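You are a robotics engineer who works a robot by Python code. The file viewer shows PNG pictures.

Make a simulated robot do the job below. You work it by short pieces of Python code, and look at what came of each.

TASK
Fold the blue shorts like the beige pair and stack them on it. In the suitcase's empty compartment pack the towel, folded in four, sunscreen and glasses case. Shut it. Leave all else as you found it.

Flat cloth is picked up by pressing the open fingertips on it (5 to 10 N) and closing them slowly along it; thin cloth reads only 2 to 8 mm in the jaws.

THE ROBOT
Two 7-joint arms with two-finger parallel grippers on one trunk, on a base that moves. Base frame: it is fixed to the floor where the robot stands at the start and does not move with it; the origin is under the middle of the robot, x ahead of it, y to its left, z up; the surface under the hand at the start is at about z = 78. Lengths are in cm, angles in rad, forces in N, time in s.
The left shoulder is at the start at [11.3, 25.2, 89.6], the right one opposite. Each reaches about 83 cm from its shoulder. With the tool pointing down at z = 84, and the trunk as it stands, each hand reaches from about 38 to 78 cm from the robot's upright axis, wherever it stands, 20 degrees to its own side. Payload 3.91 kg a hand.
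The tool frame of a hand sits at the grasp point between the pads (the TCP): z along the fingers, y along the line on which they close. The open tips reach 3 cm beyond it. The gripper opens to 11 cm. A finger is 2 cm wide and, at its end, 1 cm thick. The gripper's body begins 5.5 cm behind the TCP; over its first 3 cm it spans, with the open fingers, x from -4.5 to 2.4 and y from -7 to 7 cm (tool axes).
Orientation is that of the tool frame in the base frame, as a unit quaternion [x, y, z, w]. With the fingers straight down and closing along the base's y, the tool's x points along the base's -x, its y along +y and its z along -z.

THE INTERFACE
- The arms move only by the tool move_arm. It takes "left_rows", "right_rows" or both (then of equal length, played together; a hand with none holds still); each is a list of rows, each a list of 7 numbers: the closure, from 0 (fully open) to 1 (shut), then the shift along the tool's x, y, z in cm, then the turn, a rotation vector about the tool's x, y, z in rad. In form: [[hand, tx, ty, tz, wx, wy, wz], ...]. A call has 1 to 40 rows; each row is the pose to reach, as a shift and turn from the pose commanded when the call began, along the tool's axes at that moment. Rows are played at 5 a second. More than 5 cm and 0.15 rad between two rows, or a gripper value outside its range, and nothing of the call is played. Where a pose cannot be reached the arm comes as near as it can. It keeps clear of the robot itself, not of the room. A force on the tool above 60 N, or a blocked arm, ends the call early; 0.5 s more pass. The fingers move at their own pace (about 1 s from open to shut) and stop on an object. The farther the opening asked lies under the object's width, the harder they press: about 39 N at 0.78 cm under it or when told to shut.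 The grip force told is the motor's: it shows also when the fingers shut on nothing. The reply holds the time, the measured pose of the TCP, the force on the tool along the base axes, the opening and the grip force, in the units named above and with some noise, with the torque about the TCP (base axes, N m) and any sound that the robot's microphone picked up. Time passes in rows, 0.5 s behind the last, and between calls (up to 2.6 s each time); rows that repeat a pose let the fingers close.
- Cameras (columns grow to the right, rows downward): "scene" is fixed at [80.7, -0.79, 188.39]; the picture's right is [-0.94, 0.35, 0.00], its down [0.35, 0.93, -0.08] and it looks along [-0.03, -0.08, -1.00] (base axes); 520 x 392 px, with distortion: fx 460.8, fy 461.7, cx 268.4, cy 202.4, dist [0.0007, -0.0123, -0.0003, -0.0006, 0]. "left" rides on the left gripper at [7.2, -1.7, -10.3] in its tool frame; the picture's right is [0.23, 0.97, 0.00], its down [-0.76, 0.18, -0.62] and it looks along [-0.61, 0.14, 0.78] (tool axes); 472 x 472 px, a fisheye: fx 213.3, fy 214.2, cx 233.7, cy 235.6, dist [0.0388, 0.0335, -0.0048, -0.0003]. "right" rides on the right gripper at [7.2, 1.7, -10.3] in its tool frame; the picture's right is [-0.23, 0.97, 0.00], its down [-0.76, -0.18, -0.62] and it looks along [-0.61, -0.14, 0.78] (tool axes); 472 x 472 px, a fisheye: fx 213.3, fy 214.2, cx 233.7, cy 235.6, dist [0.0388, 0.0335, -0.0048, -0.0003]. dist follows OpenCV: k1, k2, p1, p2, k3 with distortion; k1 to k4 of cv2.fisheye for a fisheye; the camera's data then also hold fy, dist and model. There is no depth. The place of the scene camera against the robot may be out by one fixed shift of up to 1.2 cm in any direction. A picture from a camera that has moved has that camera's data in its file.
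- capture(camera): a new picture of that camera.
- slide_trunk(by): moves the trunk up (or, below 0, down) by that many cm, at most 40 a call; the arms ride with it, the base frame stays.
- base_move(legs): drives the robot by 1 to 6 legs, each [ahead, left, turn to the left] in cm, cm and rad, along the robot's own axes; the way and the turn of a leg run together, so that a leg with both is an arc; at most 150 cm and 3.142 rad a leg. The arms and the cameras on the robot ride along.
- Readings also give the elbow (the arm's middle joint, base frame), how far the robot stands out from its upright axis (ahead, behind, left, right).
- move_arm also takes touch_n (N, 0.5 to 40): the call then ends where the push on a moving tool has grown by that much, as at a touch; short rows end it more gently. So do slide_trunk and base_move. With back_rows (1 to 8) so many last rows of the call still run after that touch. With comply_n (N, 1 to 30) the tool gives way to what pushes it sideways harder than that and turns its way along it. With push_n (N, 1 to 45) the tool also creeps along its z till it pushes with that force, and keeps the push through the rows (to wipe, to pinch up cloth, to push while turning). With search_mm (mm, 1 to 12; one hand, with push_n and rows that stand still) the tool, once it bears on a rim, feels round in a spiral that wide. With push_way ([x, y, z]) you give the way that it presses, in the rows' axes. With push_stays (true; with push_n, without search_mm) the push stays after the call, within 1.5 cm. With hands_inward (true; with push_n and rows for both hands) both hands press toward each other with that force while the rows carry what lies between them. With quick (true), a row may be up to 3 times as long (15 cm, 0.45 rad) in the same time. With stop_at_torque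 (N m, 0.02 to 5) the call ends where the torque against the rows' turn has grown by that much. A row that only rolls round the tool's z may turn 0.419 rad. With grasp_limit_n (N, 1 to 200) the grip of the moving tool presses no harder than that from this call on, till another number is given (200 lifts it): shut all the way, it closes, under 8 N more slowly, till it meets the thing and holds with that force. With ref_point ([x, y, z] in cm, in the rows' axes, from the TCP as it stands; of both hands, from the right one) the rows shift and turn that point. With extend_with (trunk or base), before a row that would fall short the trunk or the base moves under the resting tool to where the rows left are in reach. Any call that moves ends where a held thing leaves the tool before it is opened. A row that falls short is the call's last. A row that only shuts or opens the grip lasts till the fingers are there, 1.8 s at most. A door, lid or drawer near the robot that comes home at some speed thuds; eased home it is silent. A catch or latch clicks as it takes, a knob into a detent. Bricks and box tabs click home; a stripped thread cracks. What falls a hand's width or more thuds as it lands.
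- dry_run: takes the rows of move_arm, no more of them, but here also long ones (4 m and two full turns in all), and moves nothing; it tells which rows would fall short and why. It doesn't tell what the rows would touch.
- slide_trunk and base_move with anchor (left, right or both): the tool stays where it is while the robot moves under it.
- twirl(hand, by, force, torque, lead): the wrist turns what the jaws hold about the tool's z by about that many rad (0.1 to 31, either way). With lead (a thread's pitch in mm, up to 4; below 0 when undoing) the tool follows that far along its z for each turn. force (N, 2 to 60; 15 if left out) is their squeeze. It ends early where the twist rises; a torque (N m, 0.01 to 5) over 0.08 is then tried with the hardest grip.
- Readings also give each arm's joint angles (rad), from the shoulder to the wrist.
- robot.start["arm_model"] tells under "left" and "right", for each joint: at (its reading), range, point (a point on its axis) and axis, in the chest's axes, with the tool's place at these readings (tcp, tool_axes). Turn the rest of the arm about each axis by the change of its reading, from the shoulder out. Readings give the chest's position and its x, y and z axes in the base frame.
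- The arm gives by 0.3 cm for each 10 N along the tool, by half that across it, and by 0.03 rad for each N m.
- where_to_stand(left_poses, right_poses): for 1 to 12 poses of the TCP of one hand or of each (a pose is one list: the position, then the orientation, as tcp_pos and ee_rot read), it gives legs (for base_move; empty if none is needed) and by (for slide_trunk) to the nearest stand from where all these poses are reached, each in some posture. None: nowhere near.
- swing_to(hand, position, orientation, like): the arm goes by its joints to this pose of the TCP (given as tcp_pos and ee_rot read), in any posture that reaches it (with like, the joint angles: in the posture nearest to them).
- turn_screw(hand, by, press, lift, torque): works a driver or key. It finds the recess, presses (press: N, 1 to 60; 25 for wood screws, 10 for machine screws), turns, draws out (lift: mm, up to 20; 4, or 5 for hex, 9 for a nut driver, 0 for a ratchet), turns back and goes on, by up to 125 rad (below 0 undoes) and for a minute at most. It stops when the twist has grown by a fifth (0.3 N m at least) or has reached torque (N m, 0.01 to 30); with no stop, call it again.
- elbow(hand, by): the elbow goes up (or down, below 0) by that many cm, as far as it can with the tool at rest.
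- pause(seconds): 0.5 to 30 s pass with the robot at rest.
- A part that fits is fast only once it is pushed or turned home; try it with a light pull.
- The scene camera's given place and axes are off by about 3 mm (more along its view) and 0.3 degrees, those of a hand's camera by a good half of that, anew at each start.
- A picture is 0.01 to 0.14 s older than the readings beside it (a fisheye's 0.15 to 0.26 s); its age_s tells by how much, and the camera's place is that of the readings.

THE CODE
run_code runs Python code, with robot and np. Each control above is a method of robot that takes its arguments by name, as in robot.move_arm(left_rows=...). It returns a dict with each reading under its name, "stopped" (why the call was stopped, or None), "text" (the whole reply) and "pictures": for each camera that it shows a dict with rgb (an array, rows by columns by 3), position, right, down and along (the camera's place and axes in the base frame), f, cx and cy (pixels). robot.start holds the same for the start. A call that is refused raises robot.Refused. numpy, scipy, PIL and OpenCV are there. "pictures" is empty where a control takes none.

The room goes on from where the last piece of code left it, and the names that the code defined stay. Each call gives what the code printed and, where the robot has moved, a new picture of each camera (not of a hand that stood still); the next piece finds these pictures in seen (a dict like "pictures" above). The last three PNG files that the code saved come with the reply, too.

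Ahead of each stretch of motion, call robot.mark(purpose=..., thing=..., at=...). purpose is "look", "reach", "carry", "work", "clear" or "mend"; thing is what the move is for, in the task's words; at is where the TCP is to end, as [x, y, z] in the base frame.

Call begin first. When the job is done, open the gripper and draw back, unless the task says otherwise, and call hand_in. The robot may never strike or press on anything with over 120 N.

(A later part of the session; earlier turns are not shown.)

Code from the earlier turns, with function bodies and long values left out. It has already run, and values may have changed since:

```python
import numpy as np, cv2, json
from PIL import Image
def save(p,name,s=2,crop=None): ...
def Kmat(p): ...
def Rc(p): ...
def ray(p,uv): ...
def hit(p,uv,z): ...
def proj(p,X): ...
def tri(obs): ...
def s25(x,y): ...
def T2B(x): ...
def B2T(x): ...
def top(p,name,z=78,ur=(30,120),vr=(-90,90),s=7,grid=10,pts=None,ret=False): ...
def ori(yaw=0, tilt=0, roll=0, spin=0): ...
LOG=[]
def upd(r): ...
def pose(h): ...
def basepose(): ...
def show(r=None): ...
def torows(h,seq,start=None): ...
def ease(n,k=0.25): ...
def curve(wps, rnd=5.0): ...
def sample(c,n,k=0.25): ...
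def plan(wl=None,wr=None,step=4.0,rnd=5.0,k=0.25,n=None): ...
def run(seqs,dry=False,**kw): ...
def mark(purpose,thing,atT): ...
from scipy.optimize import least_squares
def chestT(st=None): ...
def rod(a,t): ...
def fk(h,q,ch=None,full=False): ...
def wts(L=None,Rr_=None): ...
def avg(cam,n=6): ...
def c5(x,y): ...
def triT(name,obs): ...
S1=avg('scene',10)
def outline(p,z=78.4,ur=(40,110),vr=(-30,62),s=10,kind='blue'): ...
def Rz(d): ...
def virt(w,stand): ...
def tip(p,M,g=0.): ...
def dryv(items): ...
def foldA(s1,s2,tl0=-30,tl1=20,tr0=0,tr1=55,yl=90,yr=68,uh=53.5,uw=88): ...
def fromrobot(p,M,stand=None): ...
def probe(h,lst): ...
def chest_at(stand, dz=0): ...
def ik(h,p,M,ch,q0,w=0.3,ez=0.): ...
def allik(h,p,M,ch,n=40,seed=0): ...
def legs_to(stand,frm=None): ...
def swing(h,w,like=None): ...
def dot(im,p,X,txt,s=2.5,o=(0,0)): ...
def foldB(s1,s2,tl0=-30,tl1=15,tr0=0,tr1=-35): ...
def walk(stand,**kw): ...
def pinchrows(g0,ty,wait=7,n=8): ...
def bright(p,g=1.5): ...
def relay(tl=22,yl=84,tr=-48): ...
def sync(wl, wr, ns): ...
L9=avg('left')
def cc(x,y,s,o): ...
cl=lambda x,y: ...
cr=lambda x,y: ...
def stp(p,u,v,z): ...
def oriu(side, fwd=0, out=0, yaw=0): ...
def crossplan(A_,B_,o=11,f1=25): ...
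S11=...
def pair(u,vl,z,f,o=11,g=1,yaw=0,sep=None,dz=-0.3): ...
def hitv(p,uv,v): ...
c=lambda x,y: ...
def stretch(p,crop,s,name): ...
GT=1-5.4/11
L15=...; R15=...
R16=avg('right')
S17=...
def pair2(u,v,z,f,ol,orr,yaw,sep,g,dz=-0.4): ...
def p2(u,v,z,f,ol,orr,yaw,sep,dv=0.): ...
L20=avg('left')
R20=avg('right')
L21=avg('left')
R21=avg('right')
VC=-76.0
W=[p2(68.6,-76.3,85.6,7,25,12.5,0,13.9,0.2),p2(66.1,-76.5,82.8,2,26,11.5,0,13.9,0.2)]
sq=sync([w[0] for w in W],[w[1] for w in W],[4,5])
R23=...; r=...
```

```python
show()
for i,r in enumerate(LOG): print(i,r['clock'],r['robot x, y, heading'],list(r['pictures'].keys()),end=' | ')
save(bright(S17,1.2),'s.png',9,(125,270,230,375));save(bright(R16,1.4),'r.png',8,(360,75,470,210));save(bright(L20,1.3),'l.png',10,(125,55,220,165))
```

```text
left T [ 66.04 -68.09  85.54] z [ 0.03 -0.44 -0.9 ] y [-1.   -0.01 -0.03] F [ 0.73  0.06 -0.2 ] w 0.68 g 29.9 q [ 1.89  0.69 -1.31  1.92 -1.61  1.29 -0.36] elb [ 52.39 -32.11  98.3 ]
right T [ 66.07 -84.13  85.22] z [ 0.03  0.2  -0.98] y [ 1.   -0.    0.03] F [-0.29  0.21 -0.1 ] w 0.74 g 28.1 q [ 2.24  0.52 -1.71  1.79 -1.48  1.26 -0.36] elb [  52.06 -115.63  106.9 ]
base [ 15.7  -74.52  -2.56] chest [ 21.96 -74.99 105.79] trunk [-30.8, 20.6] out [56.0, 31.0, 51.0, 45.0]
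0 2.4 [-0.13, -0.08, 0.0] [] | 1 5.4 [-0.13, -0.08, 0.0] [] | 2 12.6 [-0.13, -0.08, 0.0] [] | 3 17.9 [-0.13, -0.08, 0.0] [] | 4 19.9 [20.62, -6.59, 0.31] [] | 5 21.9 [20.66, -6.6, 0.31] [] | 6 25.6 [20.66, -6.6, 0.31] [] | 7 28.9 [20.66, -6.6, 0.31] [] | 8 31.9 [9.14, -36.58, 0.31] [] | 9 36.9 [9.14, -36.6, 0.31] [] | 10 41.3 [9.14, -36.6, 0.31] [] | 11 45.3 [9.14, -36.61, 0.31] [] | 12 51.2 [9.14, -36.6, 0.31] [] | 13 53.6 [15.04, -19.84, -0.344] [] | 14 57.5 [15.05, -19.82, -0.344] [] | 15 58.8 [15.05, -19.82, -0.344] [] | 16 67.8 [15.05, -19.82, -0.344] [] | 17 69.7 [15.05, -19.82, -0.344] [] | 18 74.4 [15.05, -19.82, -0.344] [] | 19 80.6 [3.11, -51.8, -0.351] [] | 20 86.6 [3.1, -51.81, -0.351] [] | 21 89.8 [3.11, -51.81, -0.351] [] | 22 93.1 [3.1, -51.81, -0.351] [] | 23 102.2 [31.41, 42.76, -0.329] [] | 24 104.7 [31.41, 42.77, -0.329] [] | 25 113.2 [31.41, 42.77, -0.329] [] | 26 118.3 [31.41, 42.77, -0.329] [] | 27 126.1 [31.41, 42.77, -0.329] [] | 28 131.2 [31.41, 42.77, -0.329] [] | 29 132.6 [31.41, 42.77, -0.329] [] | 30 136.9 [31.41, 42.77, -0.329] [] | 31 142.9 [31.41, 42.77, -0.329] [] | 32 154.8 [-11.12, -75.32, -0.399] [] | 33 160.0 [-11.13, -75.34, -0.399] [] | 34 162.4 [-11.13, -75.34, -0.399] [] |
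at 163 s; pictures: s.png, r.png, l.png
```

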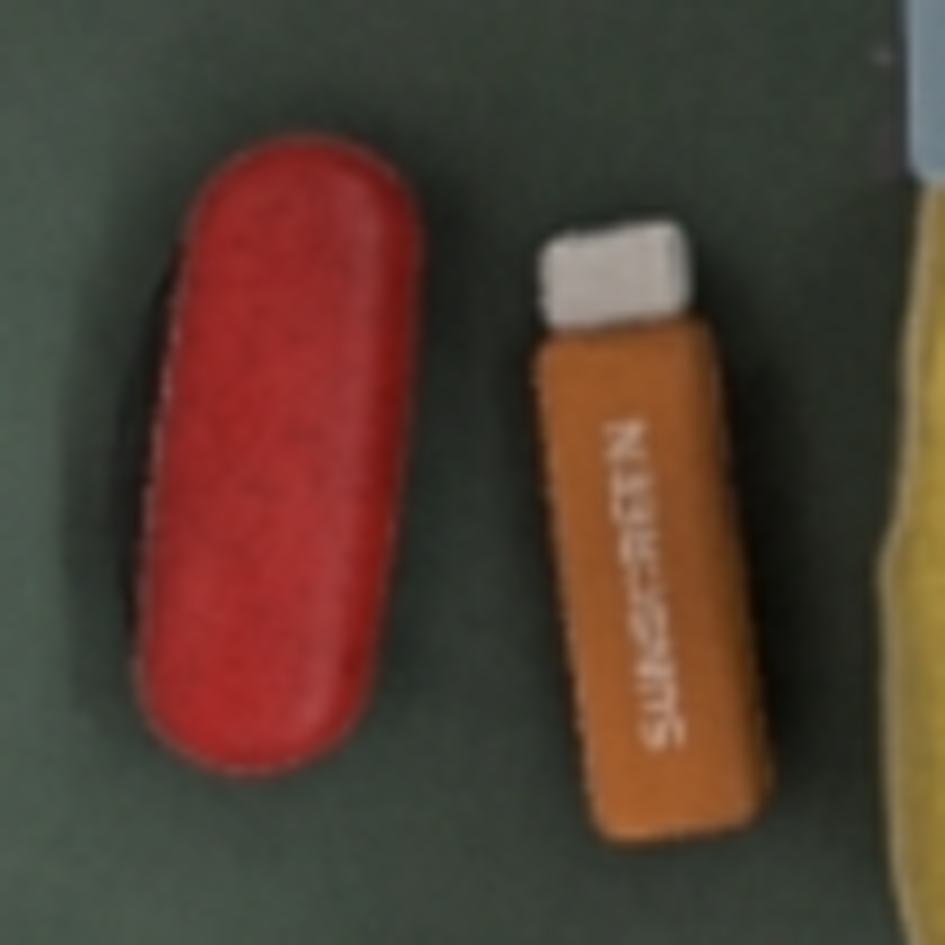

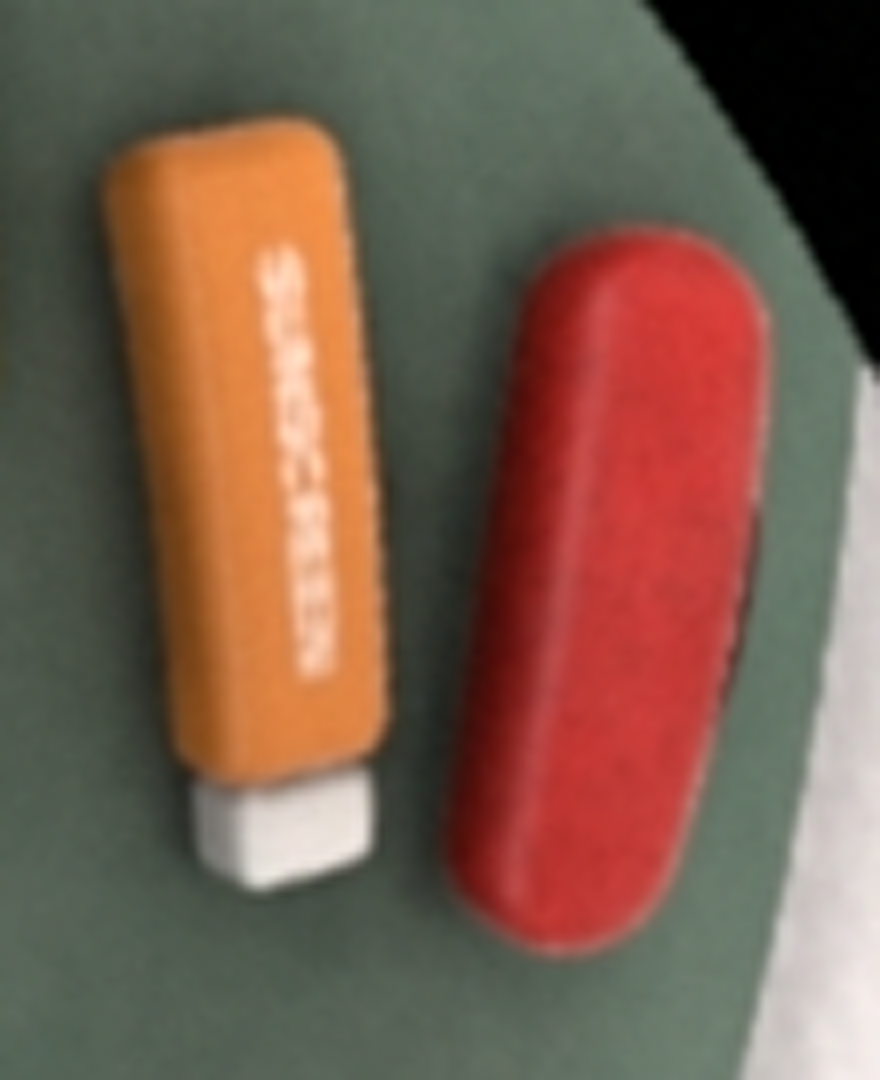

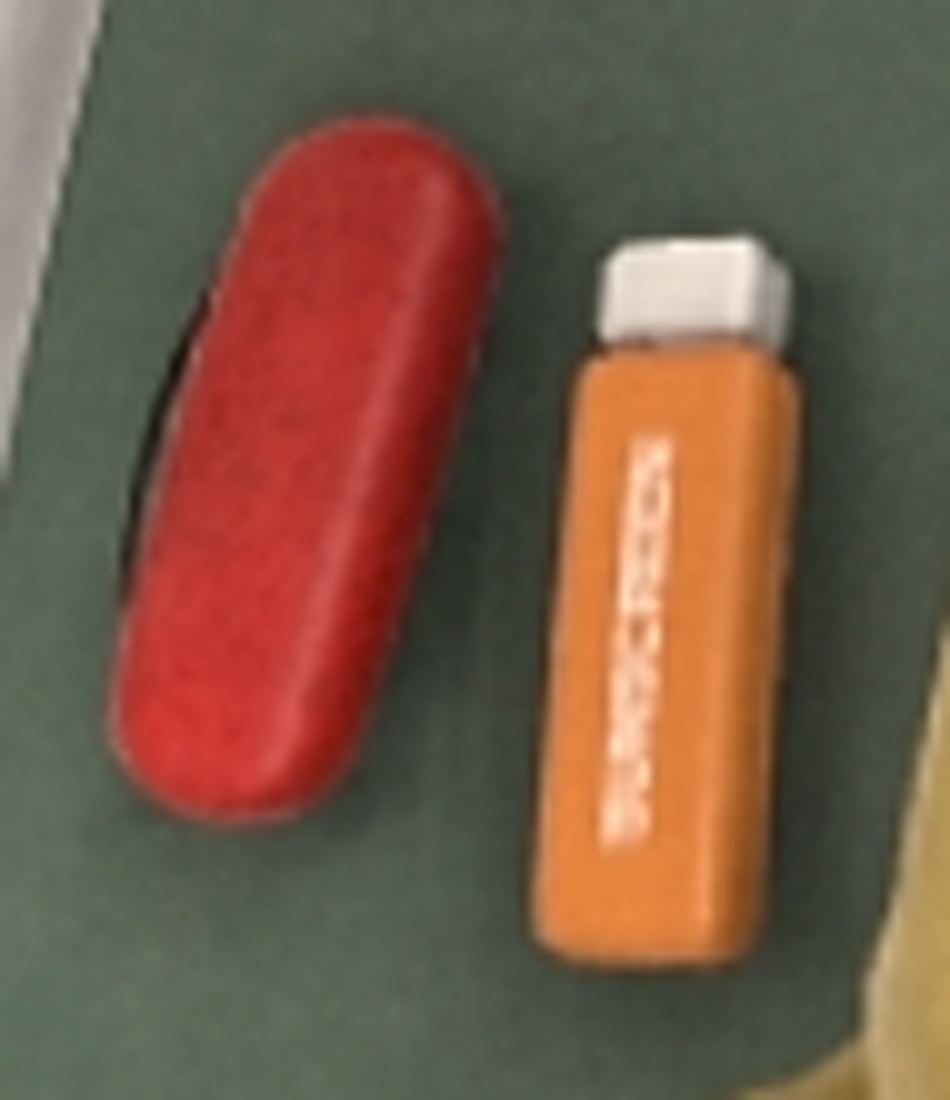

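```python
cs=lambda x,y:cc(x,y,9,(125,270));cr=lambda x,y:cc(x,y,8,(360,75));cl=lambda x,y:cc(x,y,10,(125,55))
triT('text S',[(S17,cs(665,752)),(R16,cr(276,243)),(L20,cl(626,845))]);triT('text N',[(S17,cs(624,420)),(R16,cr(316,680)),(L20,cl(654,437))])
# silhouette fit of rounded boxes
def sil(p,kind,c):
    f=p['rgb'].astype(float)
    if kind=='red': m=(f[...,0]>1.7*f[...,1])&(f[...,0]>35)&(f[...,1]<1.35*f[...,2]+4)
    else: m=((f[...,0]>1.3*f[...,1])&(f[...,1]>1.35*f[...,2])&(f[...,0]>50))
    m=cv2.morphologyEx(m.astype(np.uint8),cv2.MORPH_CLOSE,np.ones((3,3)));n,lab,stt,cen=cv2.connectedComponentsWithStats(m)
    uv=proj(p,T2B(c))[0];j=1+np.argmin([np.linalg.norm(cen[i]-uv)+(1e3 if stt[i,4]<80 else 0) for i in range(1,n)])
    return np.argwhere(lab==j)[:,::-1].astype(float)
dirs=np.stack([np.cos(np.linspace(0,2*np.pi,32,endpoint=False)),np.sin(np.linspace(0,2*np.pi,32,endpoint=False))],1)
def model(x,kind):
    u,v,a,L_,W_,H=x;t=np.linspace(0,2*np.pi,48,endpoint=False);pts=[]
    rc=W_/2*0.97 if kind=='red' else 0.7;re=1.1 if kind=='red' else 0.6
    for ph in np.linspace(-np.pi/2,np.pi/2,7):
        ins=re*(1-np.cos(ph));z=(H-re+re*np.sin(ph)) if ph>0 else (re+re*np.sin(ph))
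        r_=max(rc-ins,0.05);xx=np.sign(np.cos(t))*(W_/2-rc)+r_*np.cos(t);yy=np.sign(np.sin(t))*(L_/2-rc)+r_*np.sin(t)
        pts.append(np.stack([xx,yy,np.full(48,z+78)],1))
    return np.vstack(pts)@Rz(a).T+[u,v,0]
def fit(kind,views,x0):
    D=[(p,(sil(p,kind,[x0[0],x0[1],80])@dirs.T).max(0)+.4) for p in views]
    f=lambda x:np.concatenate([(proj(p,T2B(model(x,kind)))@dirs.T).max(0)-d for p,d in D])
    s=least_squares(f,x0,diff_step=1e-3,x_scale=[1,1,5,1,1,1]);print(kind,s.x,'rms',np.sqrt(np.mean(s.fun**2)).round(2));return s.x
xg=fit('red',[S1,R16,L20,R20],[102,45,-5,16,6,4]);xs=fit('orange',[S1,R16,L20,R20],[92.3,48.5,8,12.5,4.5,3])
im=np.hstack([bright(p,1.6)['rgb'] for p in(L9,R15,L15)]);Image.fromarray(im).save('l.png');save(bright(S11,1.4),'s.png',5,(380,0,520,230))
```

```text
text S [92.12 52.77 79.93] [0.07, 0.35, 0.32]
text N [93.11 44.26 80.45] [0.13, 0.46, 0.33]
red [102.13  45.1   -5.22  16.11   6.13   3.22] rms 1.25
orange [92.53 48.33  8.34 13.12  4.78  2.07] rms 1.33
at 163 s; pictures: l.png, s.png
```

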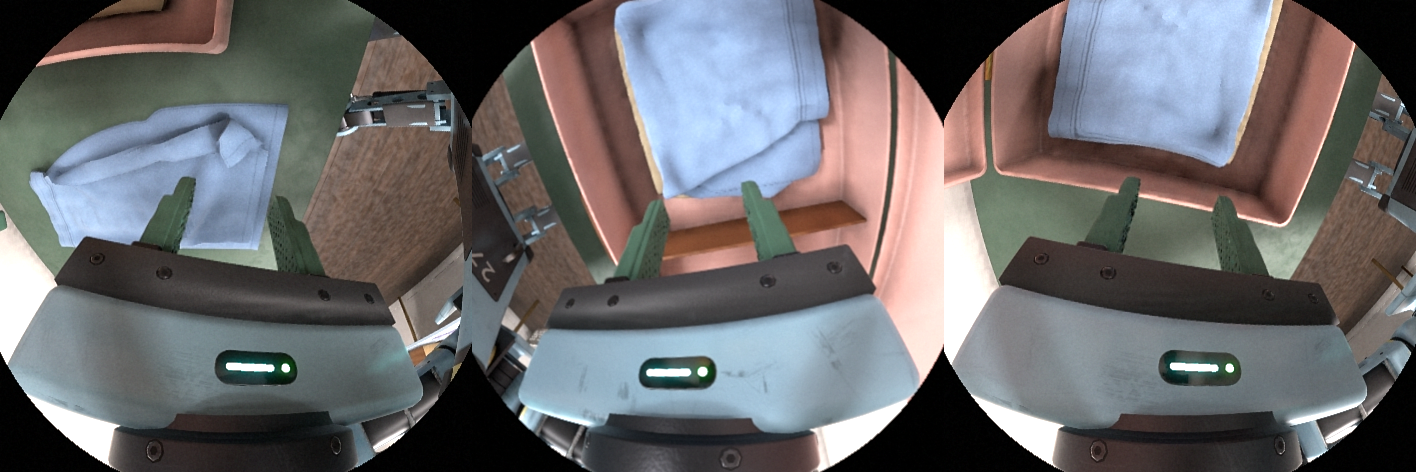

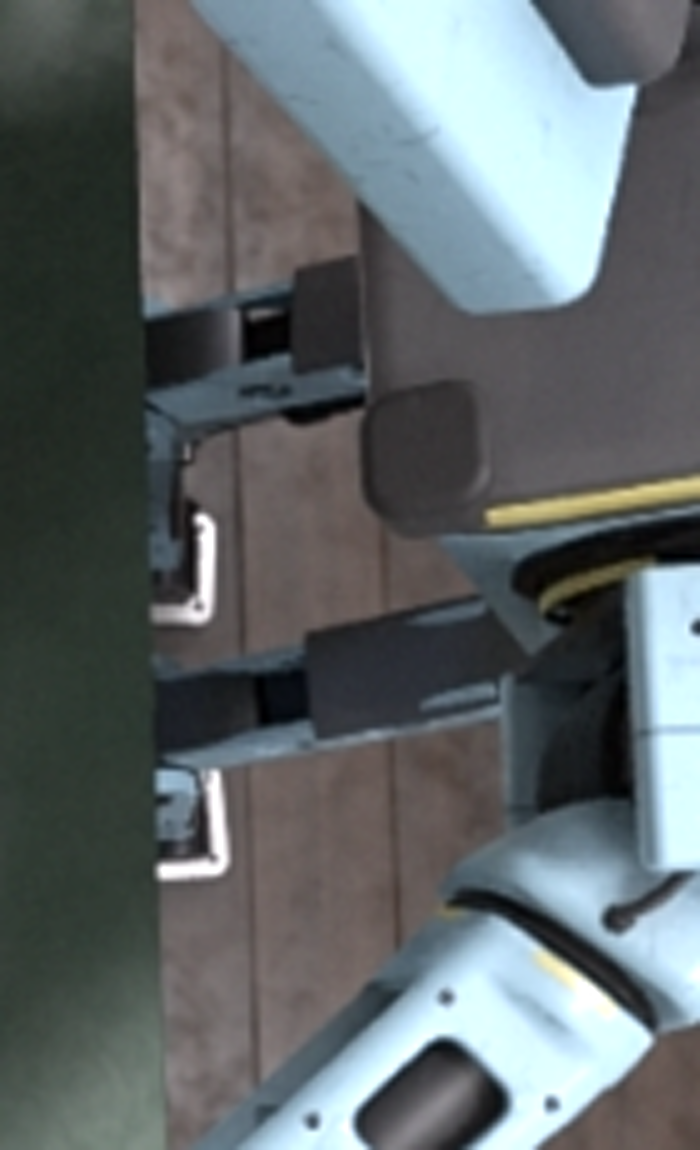

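```python
def gS(z=79.0,o=24,f=0,g=1-7.2/11,du=0,dv=0): return tip([92.6+du,47.6+dv,z],oriu(90,f,o,8.3),g)
def gG(z=79.0,o=24,f=0,g=1-8.8/11,du=0,dv=0): return tip([102.1+du,45.6+dv,z],oriu(-90,f,-o,-5.2),g)
def rel(stand,x,y,z): return fromrobot([x,y,z],np.eye(3),stand)[0]
for st in[(29,46,10),(27.5,46,9),(26,46,9),(27.5,49,9),(27.5,45,12)]:
  for f in(0,7):
    wait_r=tip(rel(st,54,-22,96),oriu(-90,5,-18),0.2);wait_l=tip(rel(st,54,20,96),oriu(90,5,22,st[2]),1)
    it=[(st,tip(rel(st,52,8,96),oriu(90,5,22,8),.3),wait_r),(st,gS(87,f=f+3),wait_r),(st,gS(f=f),wait_r),(st,gS(88,f=f+3),wait_r),(st,wait_l,gG(88,f=f+5,du=-2)),(st,wait_l,gG(f=f))]
    print(st,f,end=' ');dryv(it)
```

```text
(29, 46, 10) 0 every row is in reach
(29, 46, 10) 7 every row is in reach
(27.5, 46, 9) 0 every row is in reach
(27.5, 46, 9) 7 every row is in reach
(26, 46, 9) 0 right hand would fall short: row 6 (row 6: the arm is stretched; short by 2.0 cm and 0.017 rad; the last pose is in reach with the trunk moved by -5.0 cm; with extend_with the robot looks for a place from which the rows are in reach)
(26, 46, 9) 7 every row is in reach
(27.5, 49, 9) 0 every row is in reach
(27.5, 49, 9) 7 every row is in reach
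(27.5, 45, 12) 0 every row is in reach
(27.5, 45, 12) 7 every row is in reach
at 163 s; pictures: scene
```

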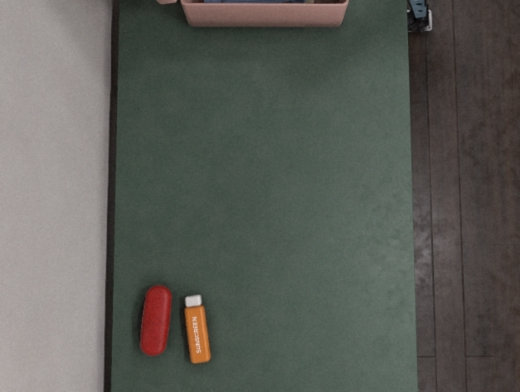

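```python
def p2g(g,*a):
    l,r_=p2(*a);return (l[0],l[1],g),(r_[0],r_[1],g)
gs,gg=1-7.2/11,1-8.8/11
W=[p2g(0.68,66.0,-76.5,83.1,2,26,11.5,0,13.9,0.2),p2g(GT,65.8,-76.5,85.5,2,26,12,0,14.2,0.2)]
W.append((tip([68,-68,96],oriu(90,3,22,0),gs),tip([69,-88,96],oriu(-90,3,-16,-5),gg)))
sq=sync([w[0] for w in W],[w[1] for w in W],[3,3,6]);r=run(sq,dry=True)
if 'every row' in r['text']:
    mark('clear','towel',W[-1][0][0]);r=run(sq);show(r)
    L24=avg('left');R24=avg('right')
    top(bright(L24,1.3),'l.png',z=79.8,ur=(54,100),vr=(-96,-56),s=20,grid=5);top(bright(R24,1.3),'r.png',z=79.8,ur=(54,100),vr=(-96,-56),s=20,grid=5)
```

```text
every row is in reach
stopped: None clock 165.4
left T [ 67.8  -66.88  98.76] z [ 0.04 -0.37 -0.93] y [-1.    0.   -0.05] F [ 0.19  0.07 -0.5 ] w 7.2 g 0.2 q [ 2.15  0.64 -1.22  1.79 -1.4   1.54 -0.36] elb [ 54.1  -33.83 105.7 ]
right T [ 68.73 -88.7   98.97] z [ 0.07  0.27 -0.96] y [ 0.99 -0.08  0.05] F [-0.69 -0.15  0.  ] w 8.77 g 0.1 q [ 2.43  0.62 -1.58  1.69 -1.25  1.42 -0.46] elb [  49.34 -118.44  112.59]
base [ 15.7  -74.51  -2.56] chest [ 21.95 -75.   105.77] trunk [-30.8, 20.6] out [59.0, 31.0, 50.0, 48.0]
  > left joints allow a turn about the tool's z of: [2.618, -3.316]
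  > right joints allow a turn about the tool's z of: [3.665, -2.618]
at 165 s; pictures: scene, right, left, l.png, r.png
```

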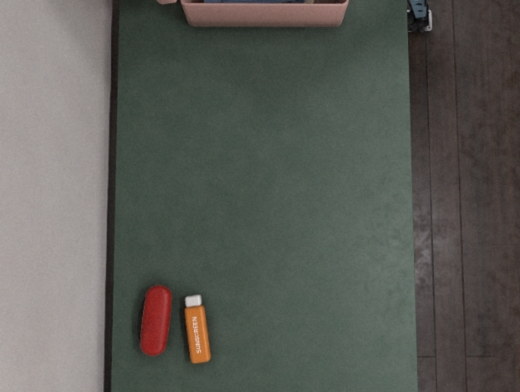

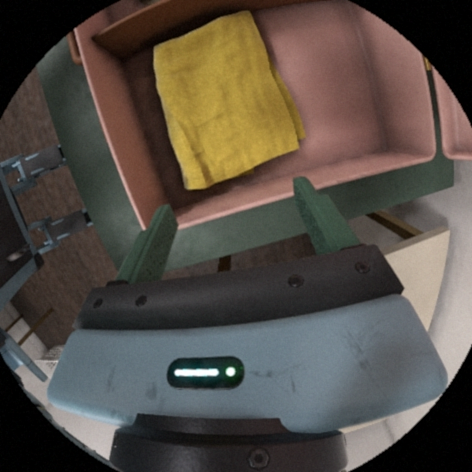

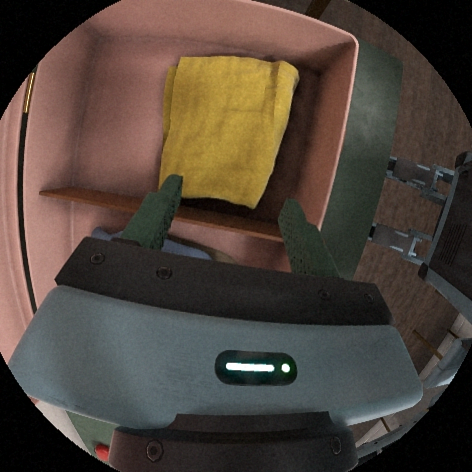

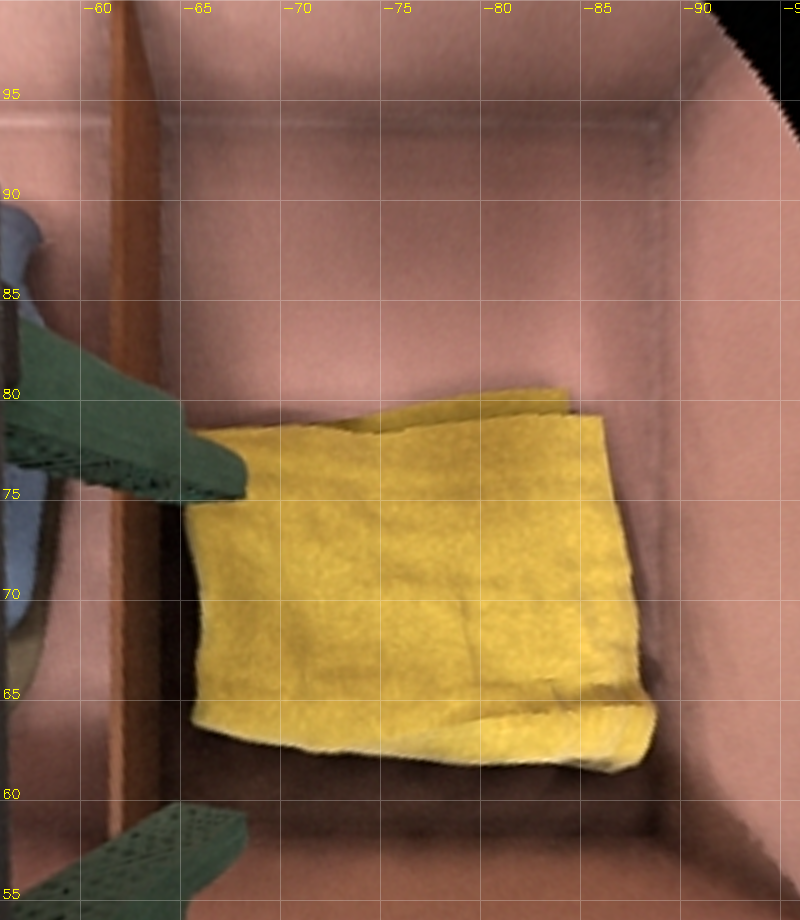

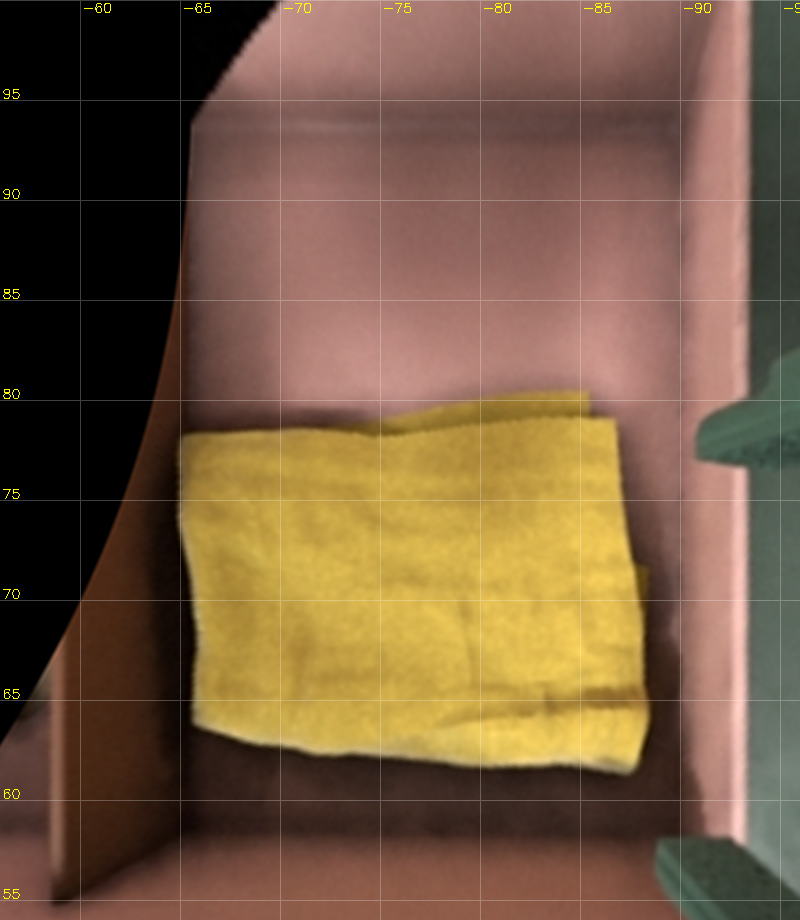

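```python
R24=avg('right',20);L24=avg('left',20)
stretch(R24,(165,110,320,205),9,'r.png');stretch(L24,(150,40,310,120),9,'l.png');stretch(R23,(225,150,400,265),8,'r2.png')
```

```text
at 165 s; pictures: r.png, l.png, r2.png
```

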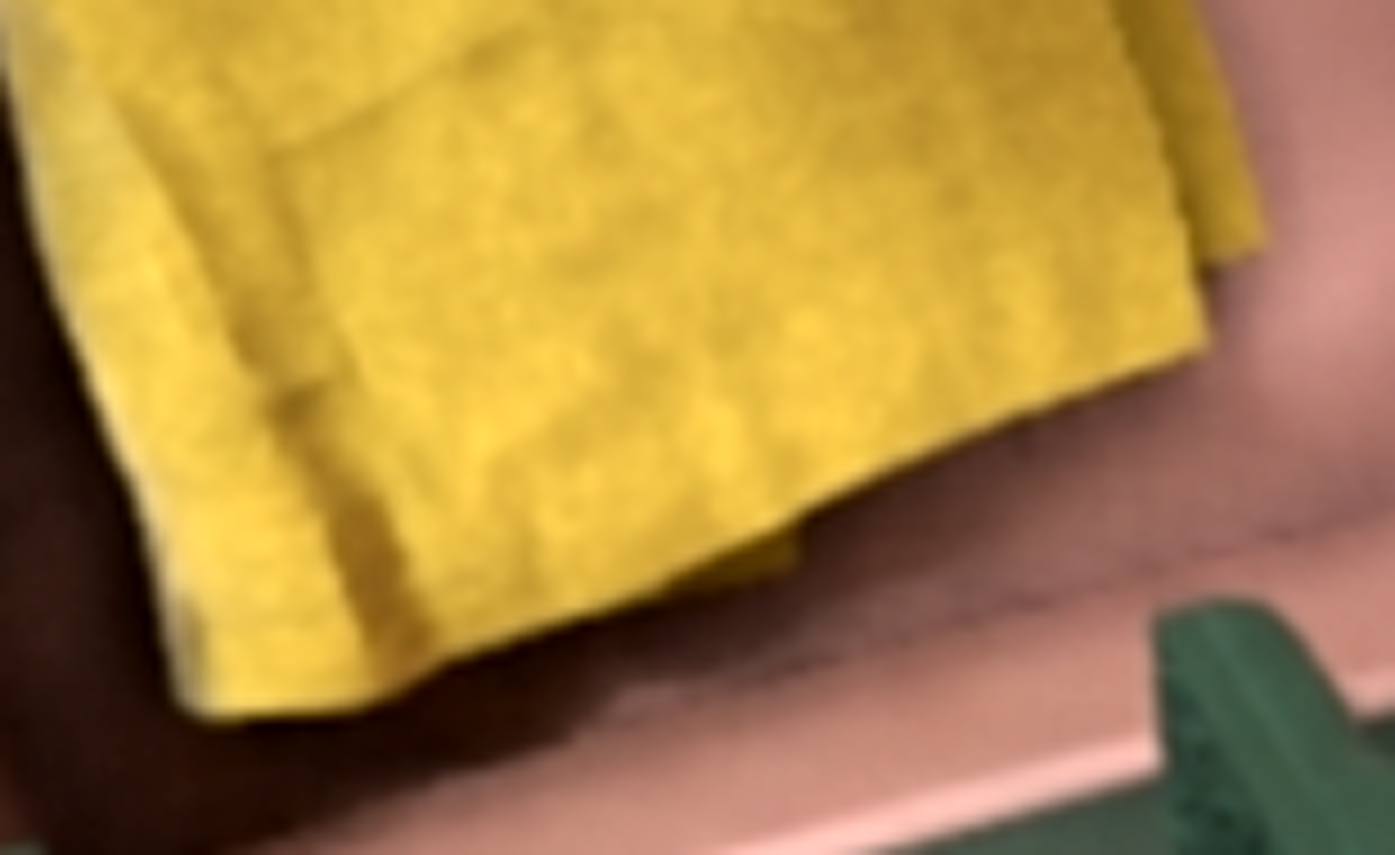

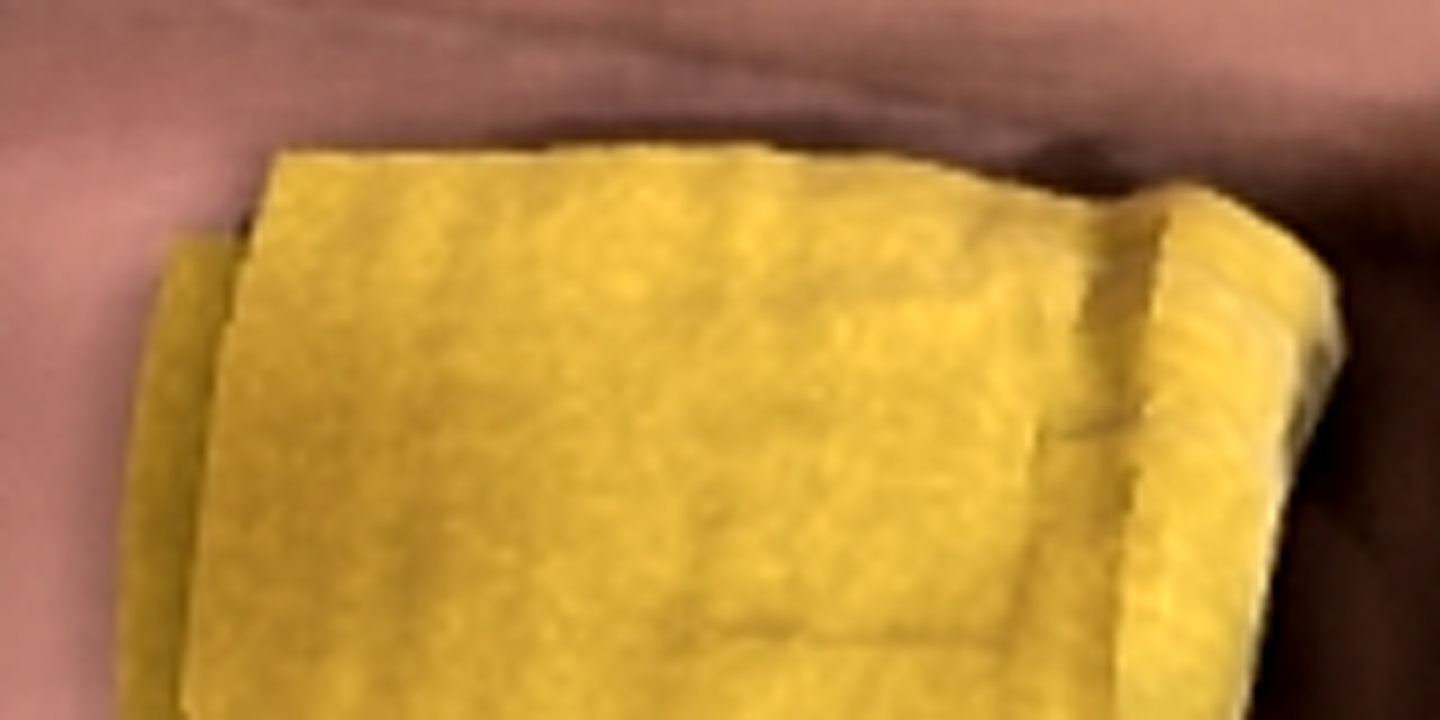

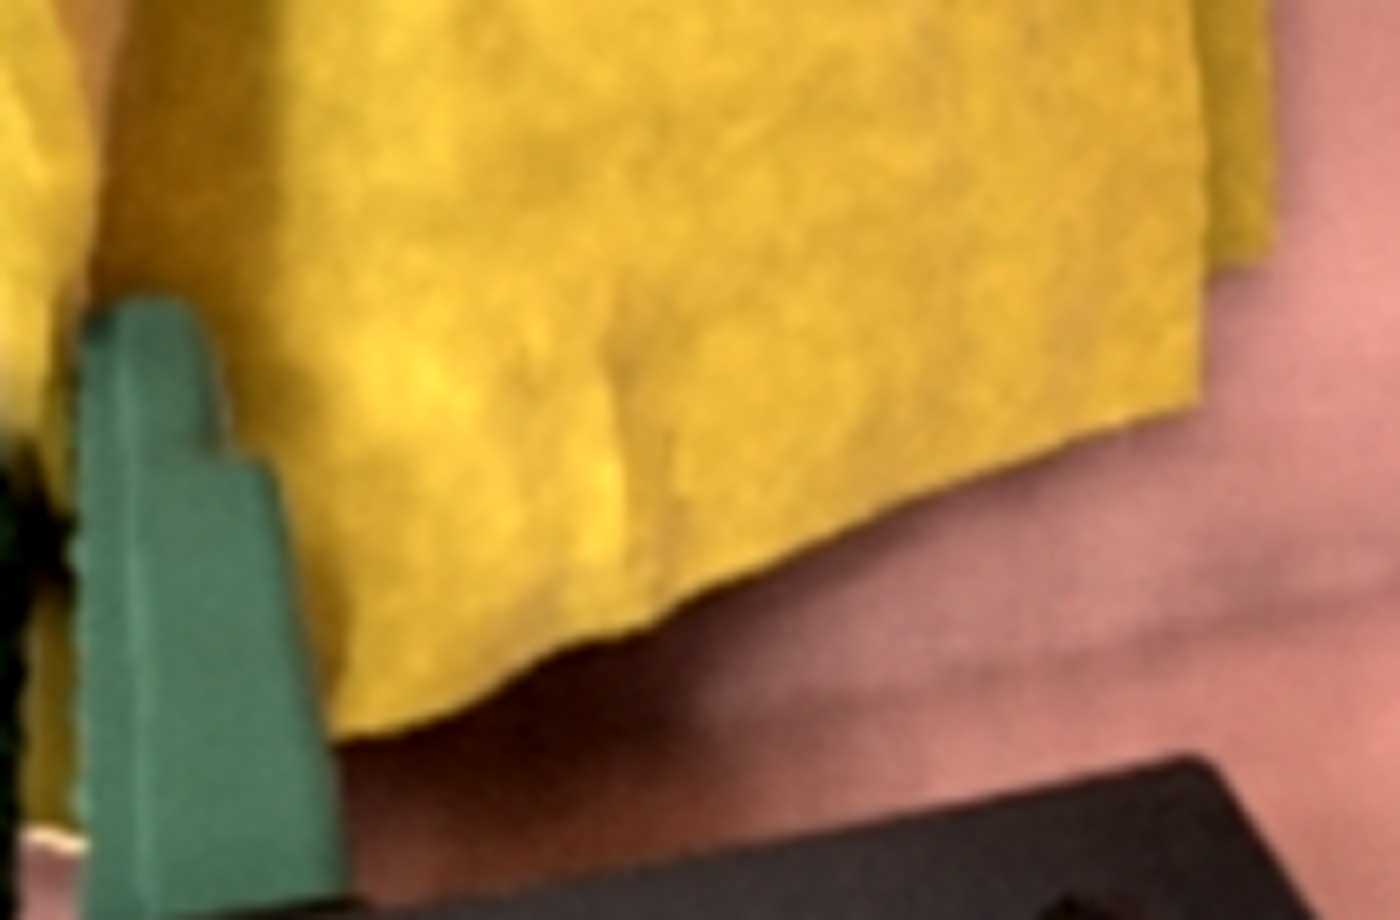

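```python
from scipy.ndimage import gaussian_filter as gf
def sweep(pa,pb,ur,vr,zs,s=10,win=7,off=(0,0,0)):
    pb=dict(pb);pb['position']=np.array(pb['position'])+T2B(off)
    C=[]
    for z in zs:
        a=top(pa,None,z=z,ur=ur,vr=vr,s=s,ret=True)[0].astype(float).mean(2);b=top(pb,None,z=z,ur=ur,vr=vr,s=s,ret=True)[0].astype(float).mean(2)
        a=np.log(a+5);b=np.log(b+5);a=gf(a,1)-gf(a,5);b=gf(b,1)-gf(b,5)
        C.append(gf(a*b,win)/np.sqrt(gf(a*a,win)*gf(b*b,win)+1e-12))
    C=np.array(C);i=np.clip(C.argmax(0),1,len(zs)-2);g=lambda k:np.take_along_axis(C,(i+k)[None],0)[0]
    d=(g(-1)-g(1))/(2*(g(-1)-2*g(0)+g(1))-1e-9)
    return np.array(zs)[i]+np.clip(d,-1,1)*(zs[1]-zs[0]),g(0)
ur=(59,84);vr=(-91,-62)
best=max(((sweep(L24,R24,(65,78),(-85,-68),np.arange(76,83,.5),off=(du,0,0))[1].mean(),du) for du in np.arange(-.6,.61,.1)));print(best)
Z,Cf=sweep(L24,R24,ur,vr,np.arange(75,84,.2),off=(best[1],0,0))
us=np.arange(ur[1],ur[0],-.1);vs=np.arange(vr[1],vr[0],-.1)
print('u   ',np.arange(63,81,1.5))
for v in(-68,-71,-74,-77,-80,-83,-85.5):
    j=np.argmin(abs(vs-v));print(v,np.array([Z[np.argmin(abs(us-u)),j] for u in np.arange(63,81,1.5)]).round(1),Cf[60:190,j].mean().round(2))
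z0=np.median(Z[Cf>.6]);im=cv2.applyColorMap(np.clip((Z-z0+1.3)/2.6*255,0,255).astype(np.uint8),cv2.COLORMAP_TURBO)[...,::-1].copy();im[Cf<.45]=0
a=top(R24,None,z=79.8,ur=ur,vr=vr,s=10,ret=True)[0].astype(float).mean(2);h=np.clip((gf(a,2)/gf(a,25)-1)*900+128,0,255).astype(np.uint8)
save(np.hstack([im,np.dstack([h]*3)]),'s.png',2.4);print(z0)
```

```text
(np.float64(0.851057902366459), np.float64(0.09999999999999987))
u    [63.  64.5 66.  67.5 69.  70.5 72.  73.5 75.  76.5 78.  79.5]
-68 [79.6 79.6 80.2 80.1 80.4 80.5 80.5 75.  75.  83.4 82.  80.3] 0.75
-71 [79.6 79.9 80.4 79.9 79.4 79.6 80.2 80.2 80.3 80.3 80.1 79.5] 0.86
-74 [79.2 80.3 80.2 79.7 79.5 79.6 79.7 79.7 79.5 79.4 79.2 78.8] 0.91
-77 [79.  80.3 80.1 79.7 79.6 79.6 79.4 79.3 79.1 78.9 78.4 75. ] 0.92
-80 [79.7 80.8 80.  79.8 79.8 79.7 79.4 79.3 79.  78.6 78.4 78. ] 0.9
-83 [80.4 81.1 80.6 80.3 80.1 79.9 79.6 79.4 79.2 79.  80.9 80.2] 0.88
-85.5 [79.3 80.8 80.1 80.1 80.  79.6 79.5 79.3 79.  78.7 78.5 78.5] 0.89
79.52833883150953
at 165 s; pictures: s.png
```

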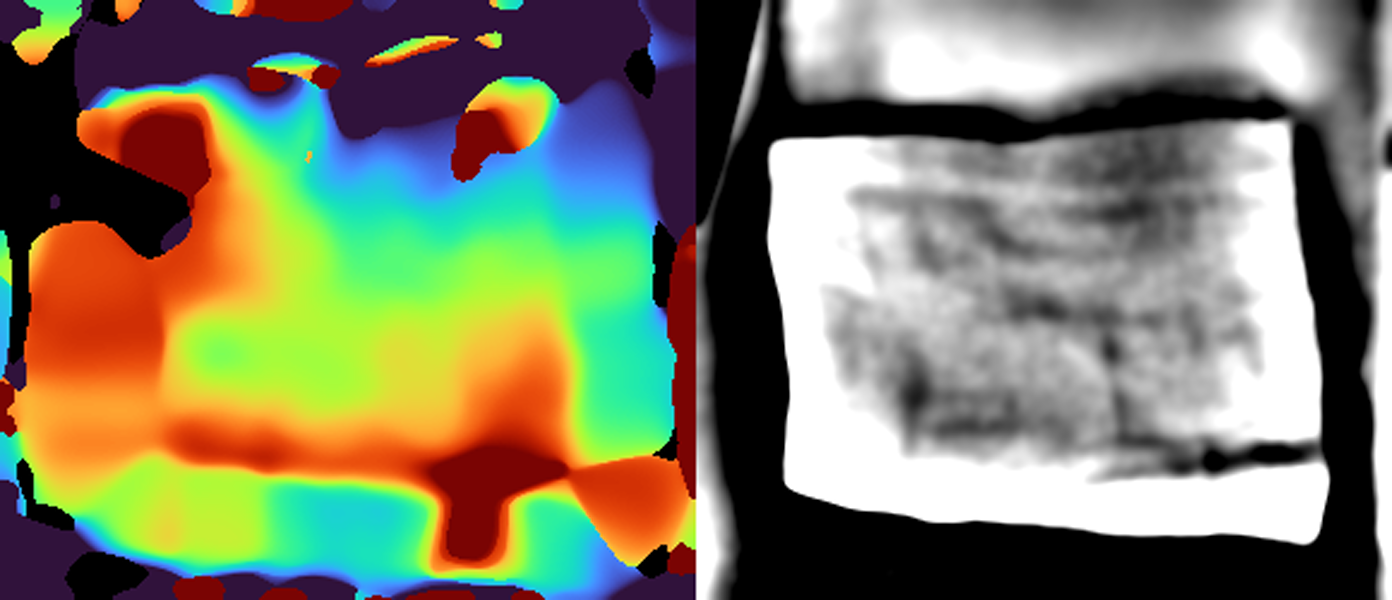

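```python
mark('reach','sunscreen',[78,63,98.8])
r=walk((27,47,9.5));show(r)
```

```text
stopped: None clock 175.9
left T [77.25 62.06 98.78] z [ 0.12 -0.36 -0.93] y [-0.98 -0.2  -0.05] F [0.11 0.57 0.  ] w 7.2 g 0.0 q [ 2.15  0.64 -1.22  1.79 -1.4   1.54 -0.36] elb [ 57.22  91.75 105.7 ]
right T [82.45 40.85 98.96] z [ 0.02  0.28 -0.96] y [0.99 0.12 0.05] F [-0.67  0.07 -0.1 ] w 8.77 g 0.1 q [ 2.43  0.62 -1.58  1.69 -1.25  1.42 -0.46] elb [ 69.5    7.81 112.61]
base [27.98 44.04  8.96] chest [ 33.99  44.94 105.75] trunk [-30.8, 20.6] out [59.0, 32.0, 50.0, 48.0]
at 176 s; pictures: scene, right, left
```

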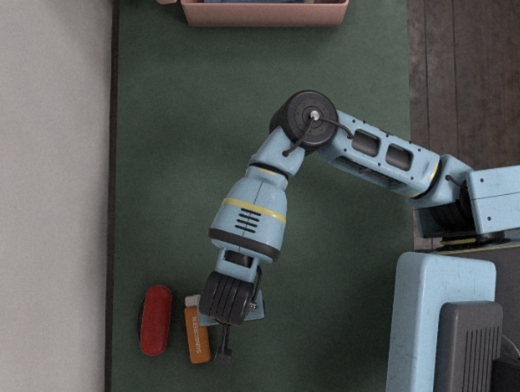

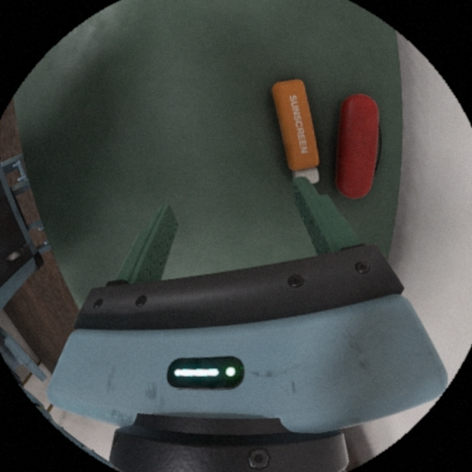

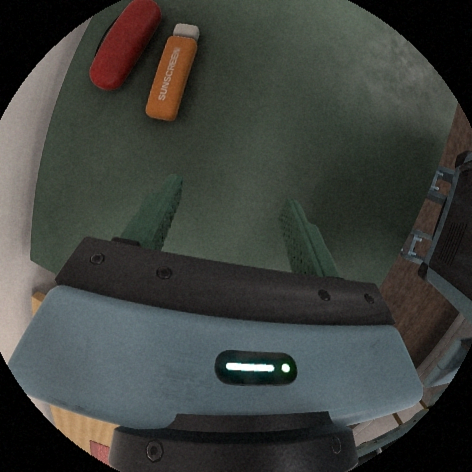

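```python
wl=[tip([87,53,92],oriu(90,3,23,9),gs),gS(84.5,f=1,dv=2.2)]
wr=[tip([86,31,96],oriu(-90,4,-19,0),gg),tip([91,26,94],oriu(-90,4,-22,-3),gg)]
sq=sync(wl,wr,[6,6]);r=run(sq,dry=True)
if 'every row' in r['text']:
    mark('reach','sunscreen',wl[-1][0]);r=run(sq);show(r)
    L25=avg('left');top(bright(L25,1.3),'l.png',z=80.3,ur=(84,110),vr=(33,60),s=30,grid=5);save(bright(L25,1.5),'l2.png',4,(40,20,330,260))
```

```text
every row is in reach
stopped: None clock 178.9
left T [92.4  51.02 87.25] z [ 0.07 -0.4  -0.91] y [-0.99 -0.14 -0.02] F [-0.11  0.6  -0.1 ] w 7.2 g 0.1 q [ 2.04  0.07 -1.32  0.89 -1.52  1.38 -0.8 ] elb [ 64.76  74.6  101.7 ]
right T [90.79 24.9  96.66] z [ 0.08  0.37 -0.92] y [ 1.   -0.05  0.07] F [-0.25 -0.2   0.  ] w 8.77 g 0.1 q [ 2.33  0.92 -1.55  1.51 -1.25  1.41 -0.78] elb [ 65.22  -0.72 108.79]
base [27.97 44.05  8.96] chest [ 33.98  44.94 105.85] trunk [-30.8, 20.6] out [70.0, 31.0, 32.0, 56.0]
  > left joints allow a turn about the tool's z of: [2.094, -3.84]
  > right joints allow a turn about the tool's z of: [3.84, -2.269]
at 179 s; pictures: scene, right, left, l.png, l2.png
```

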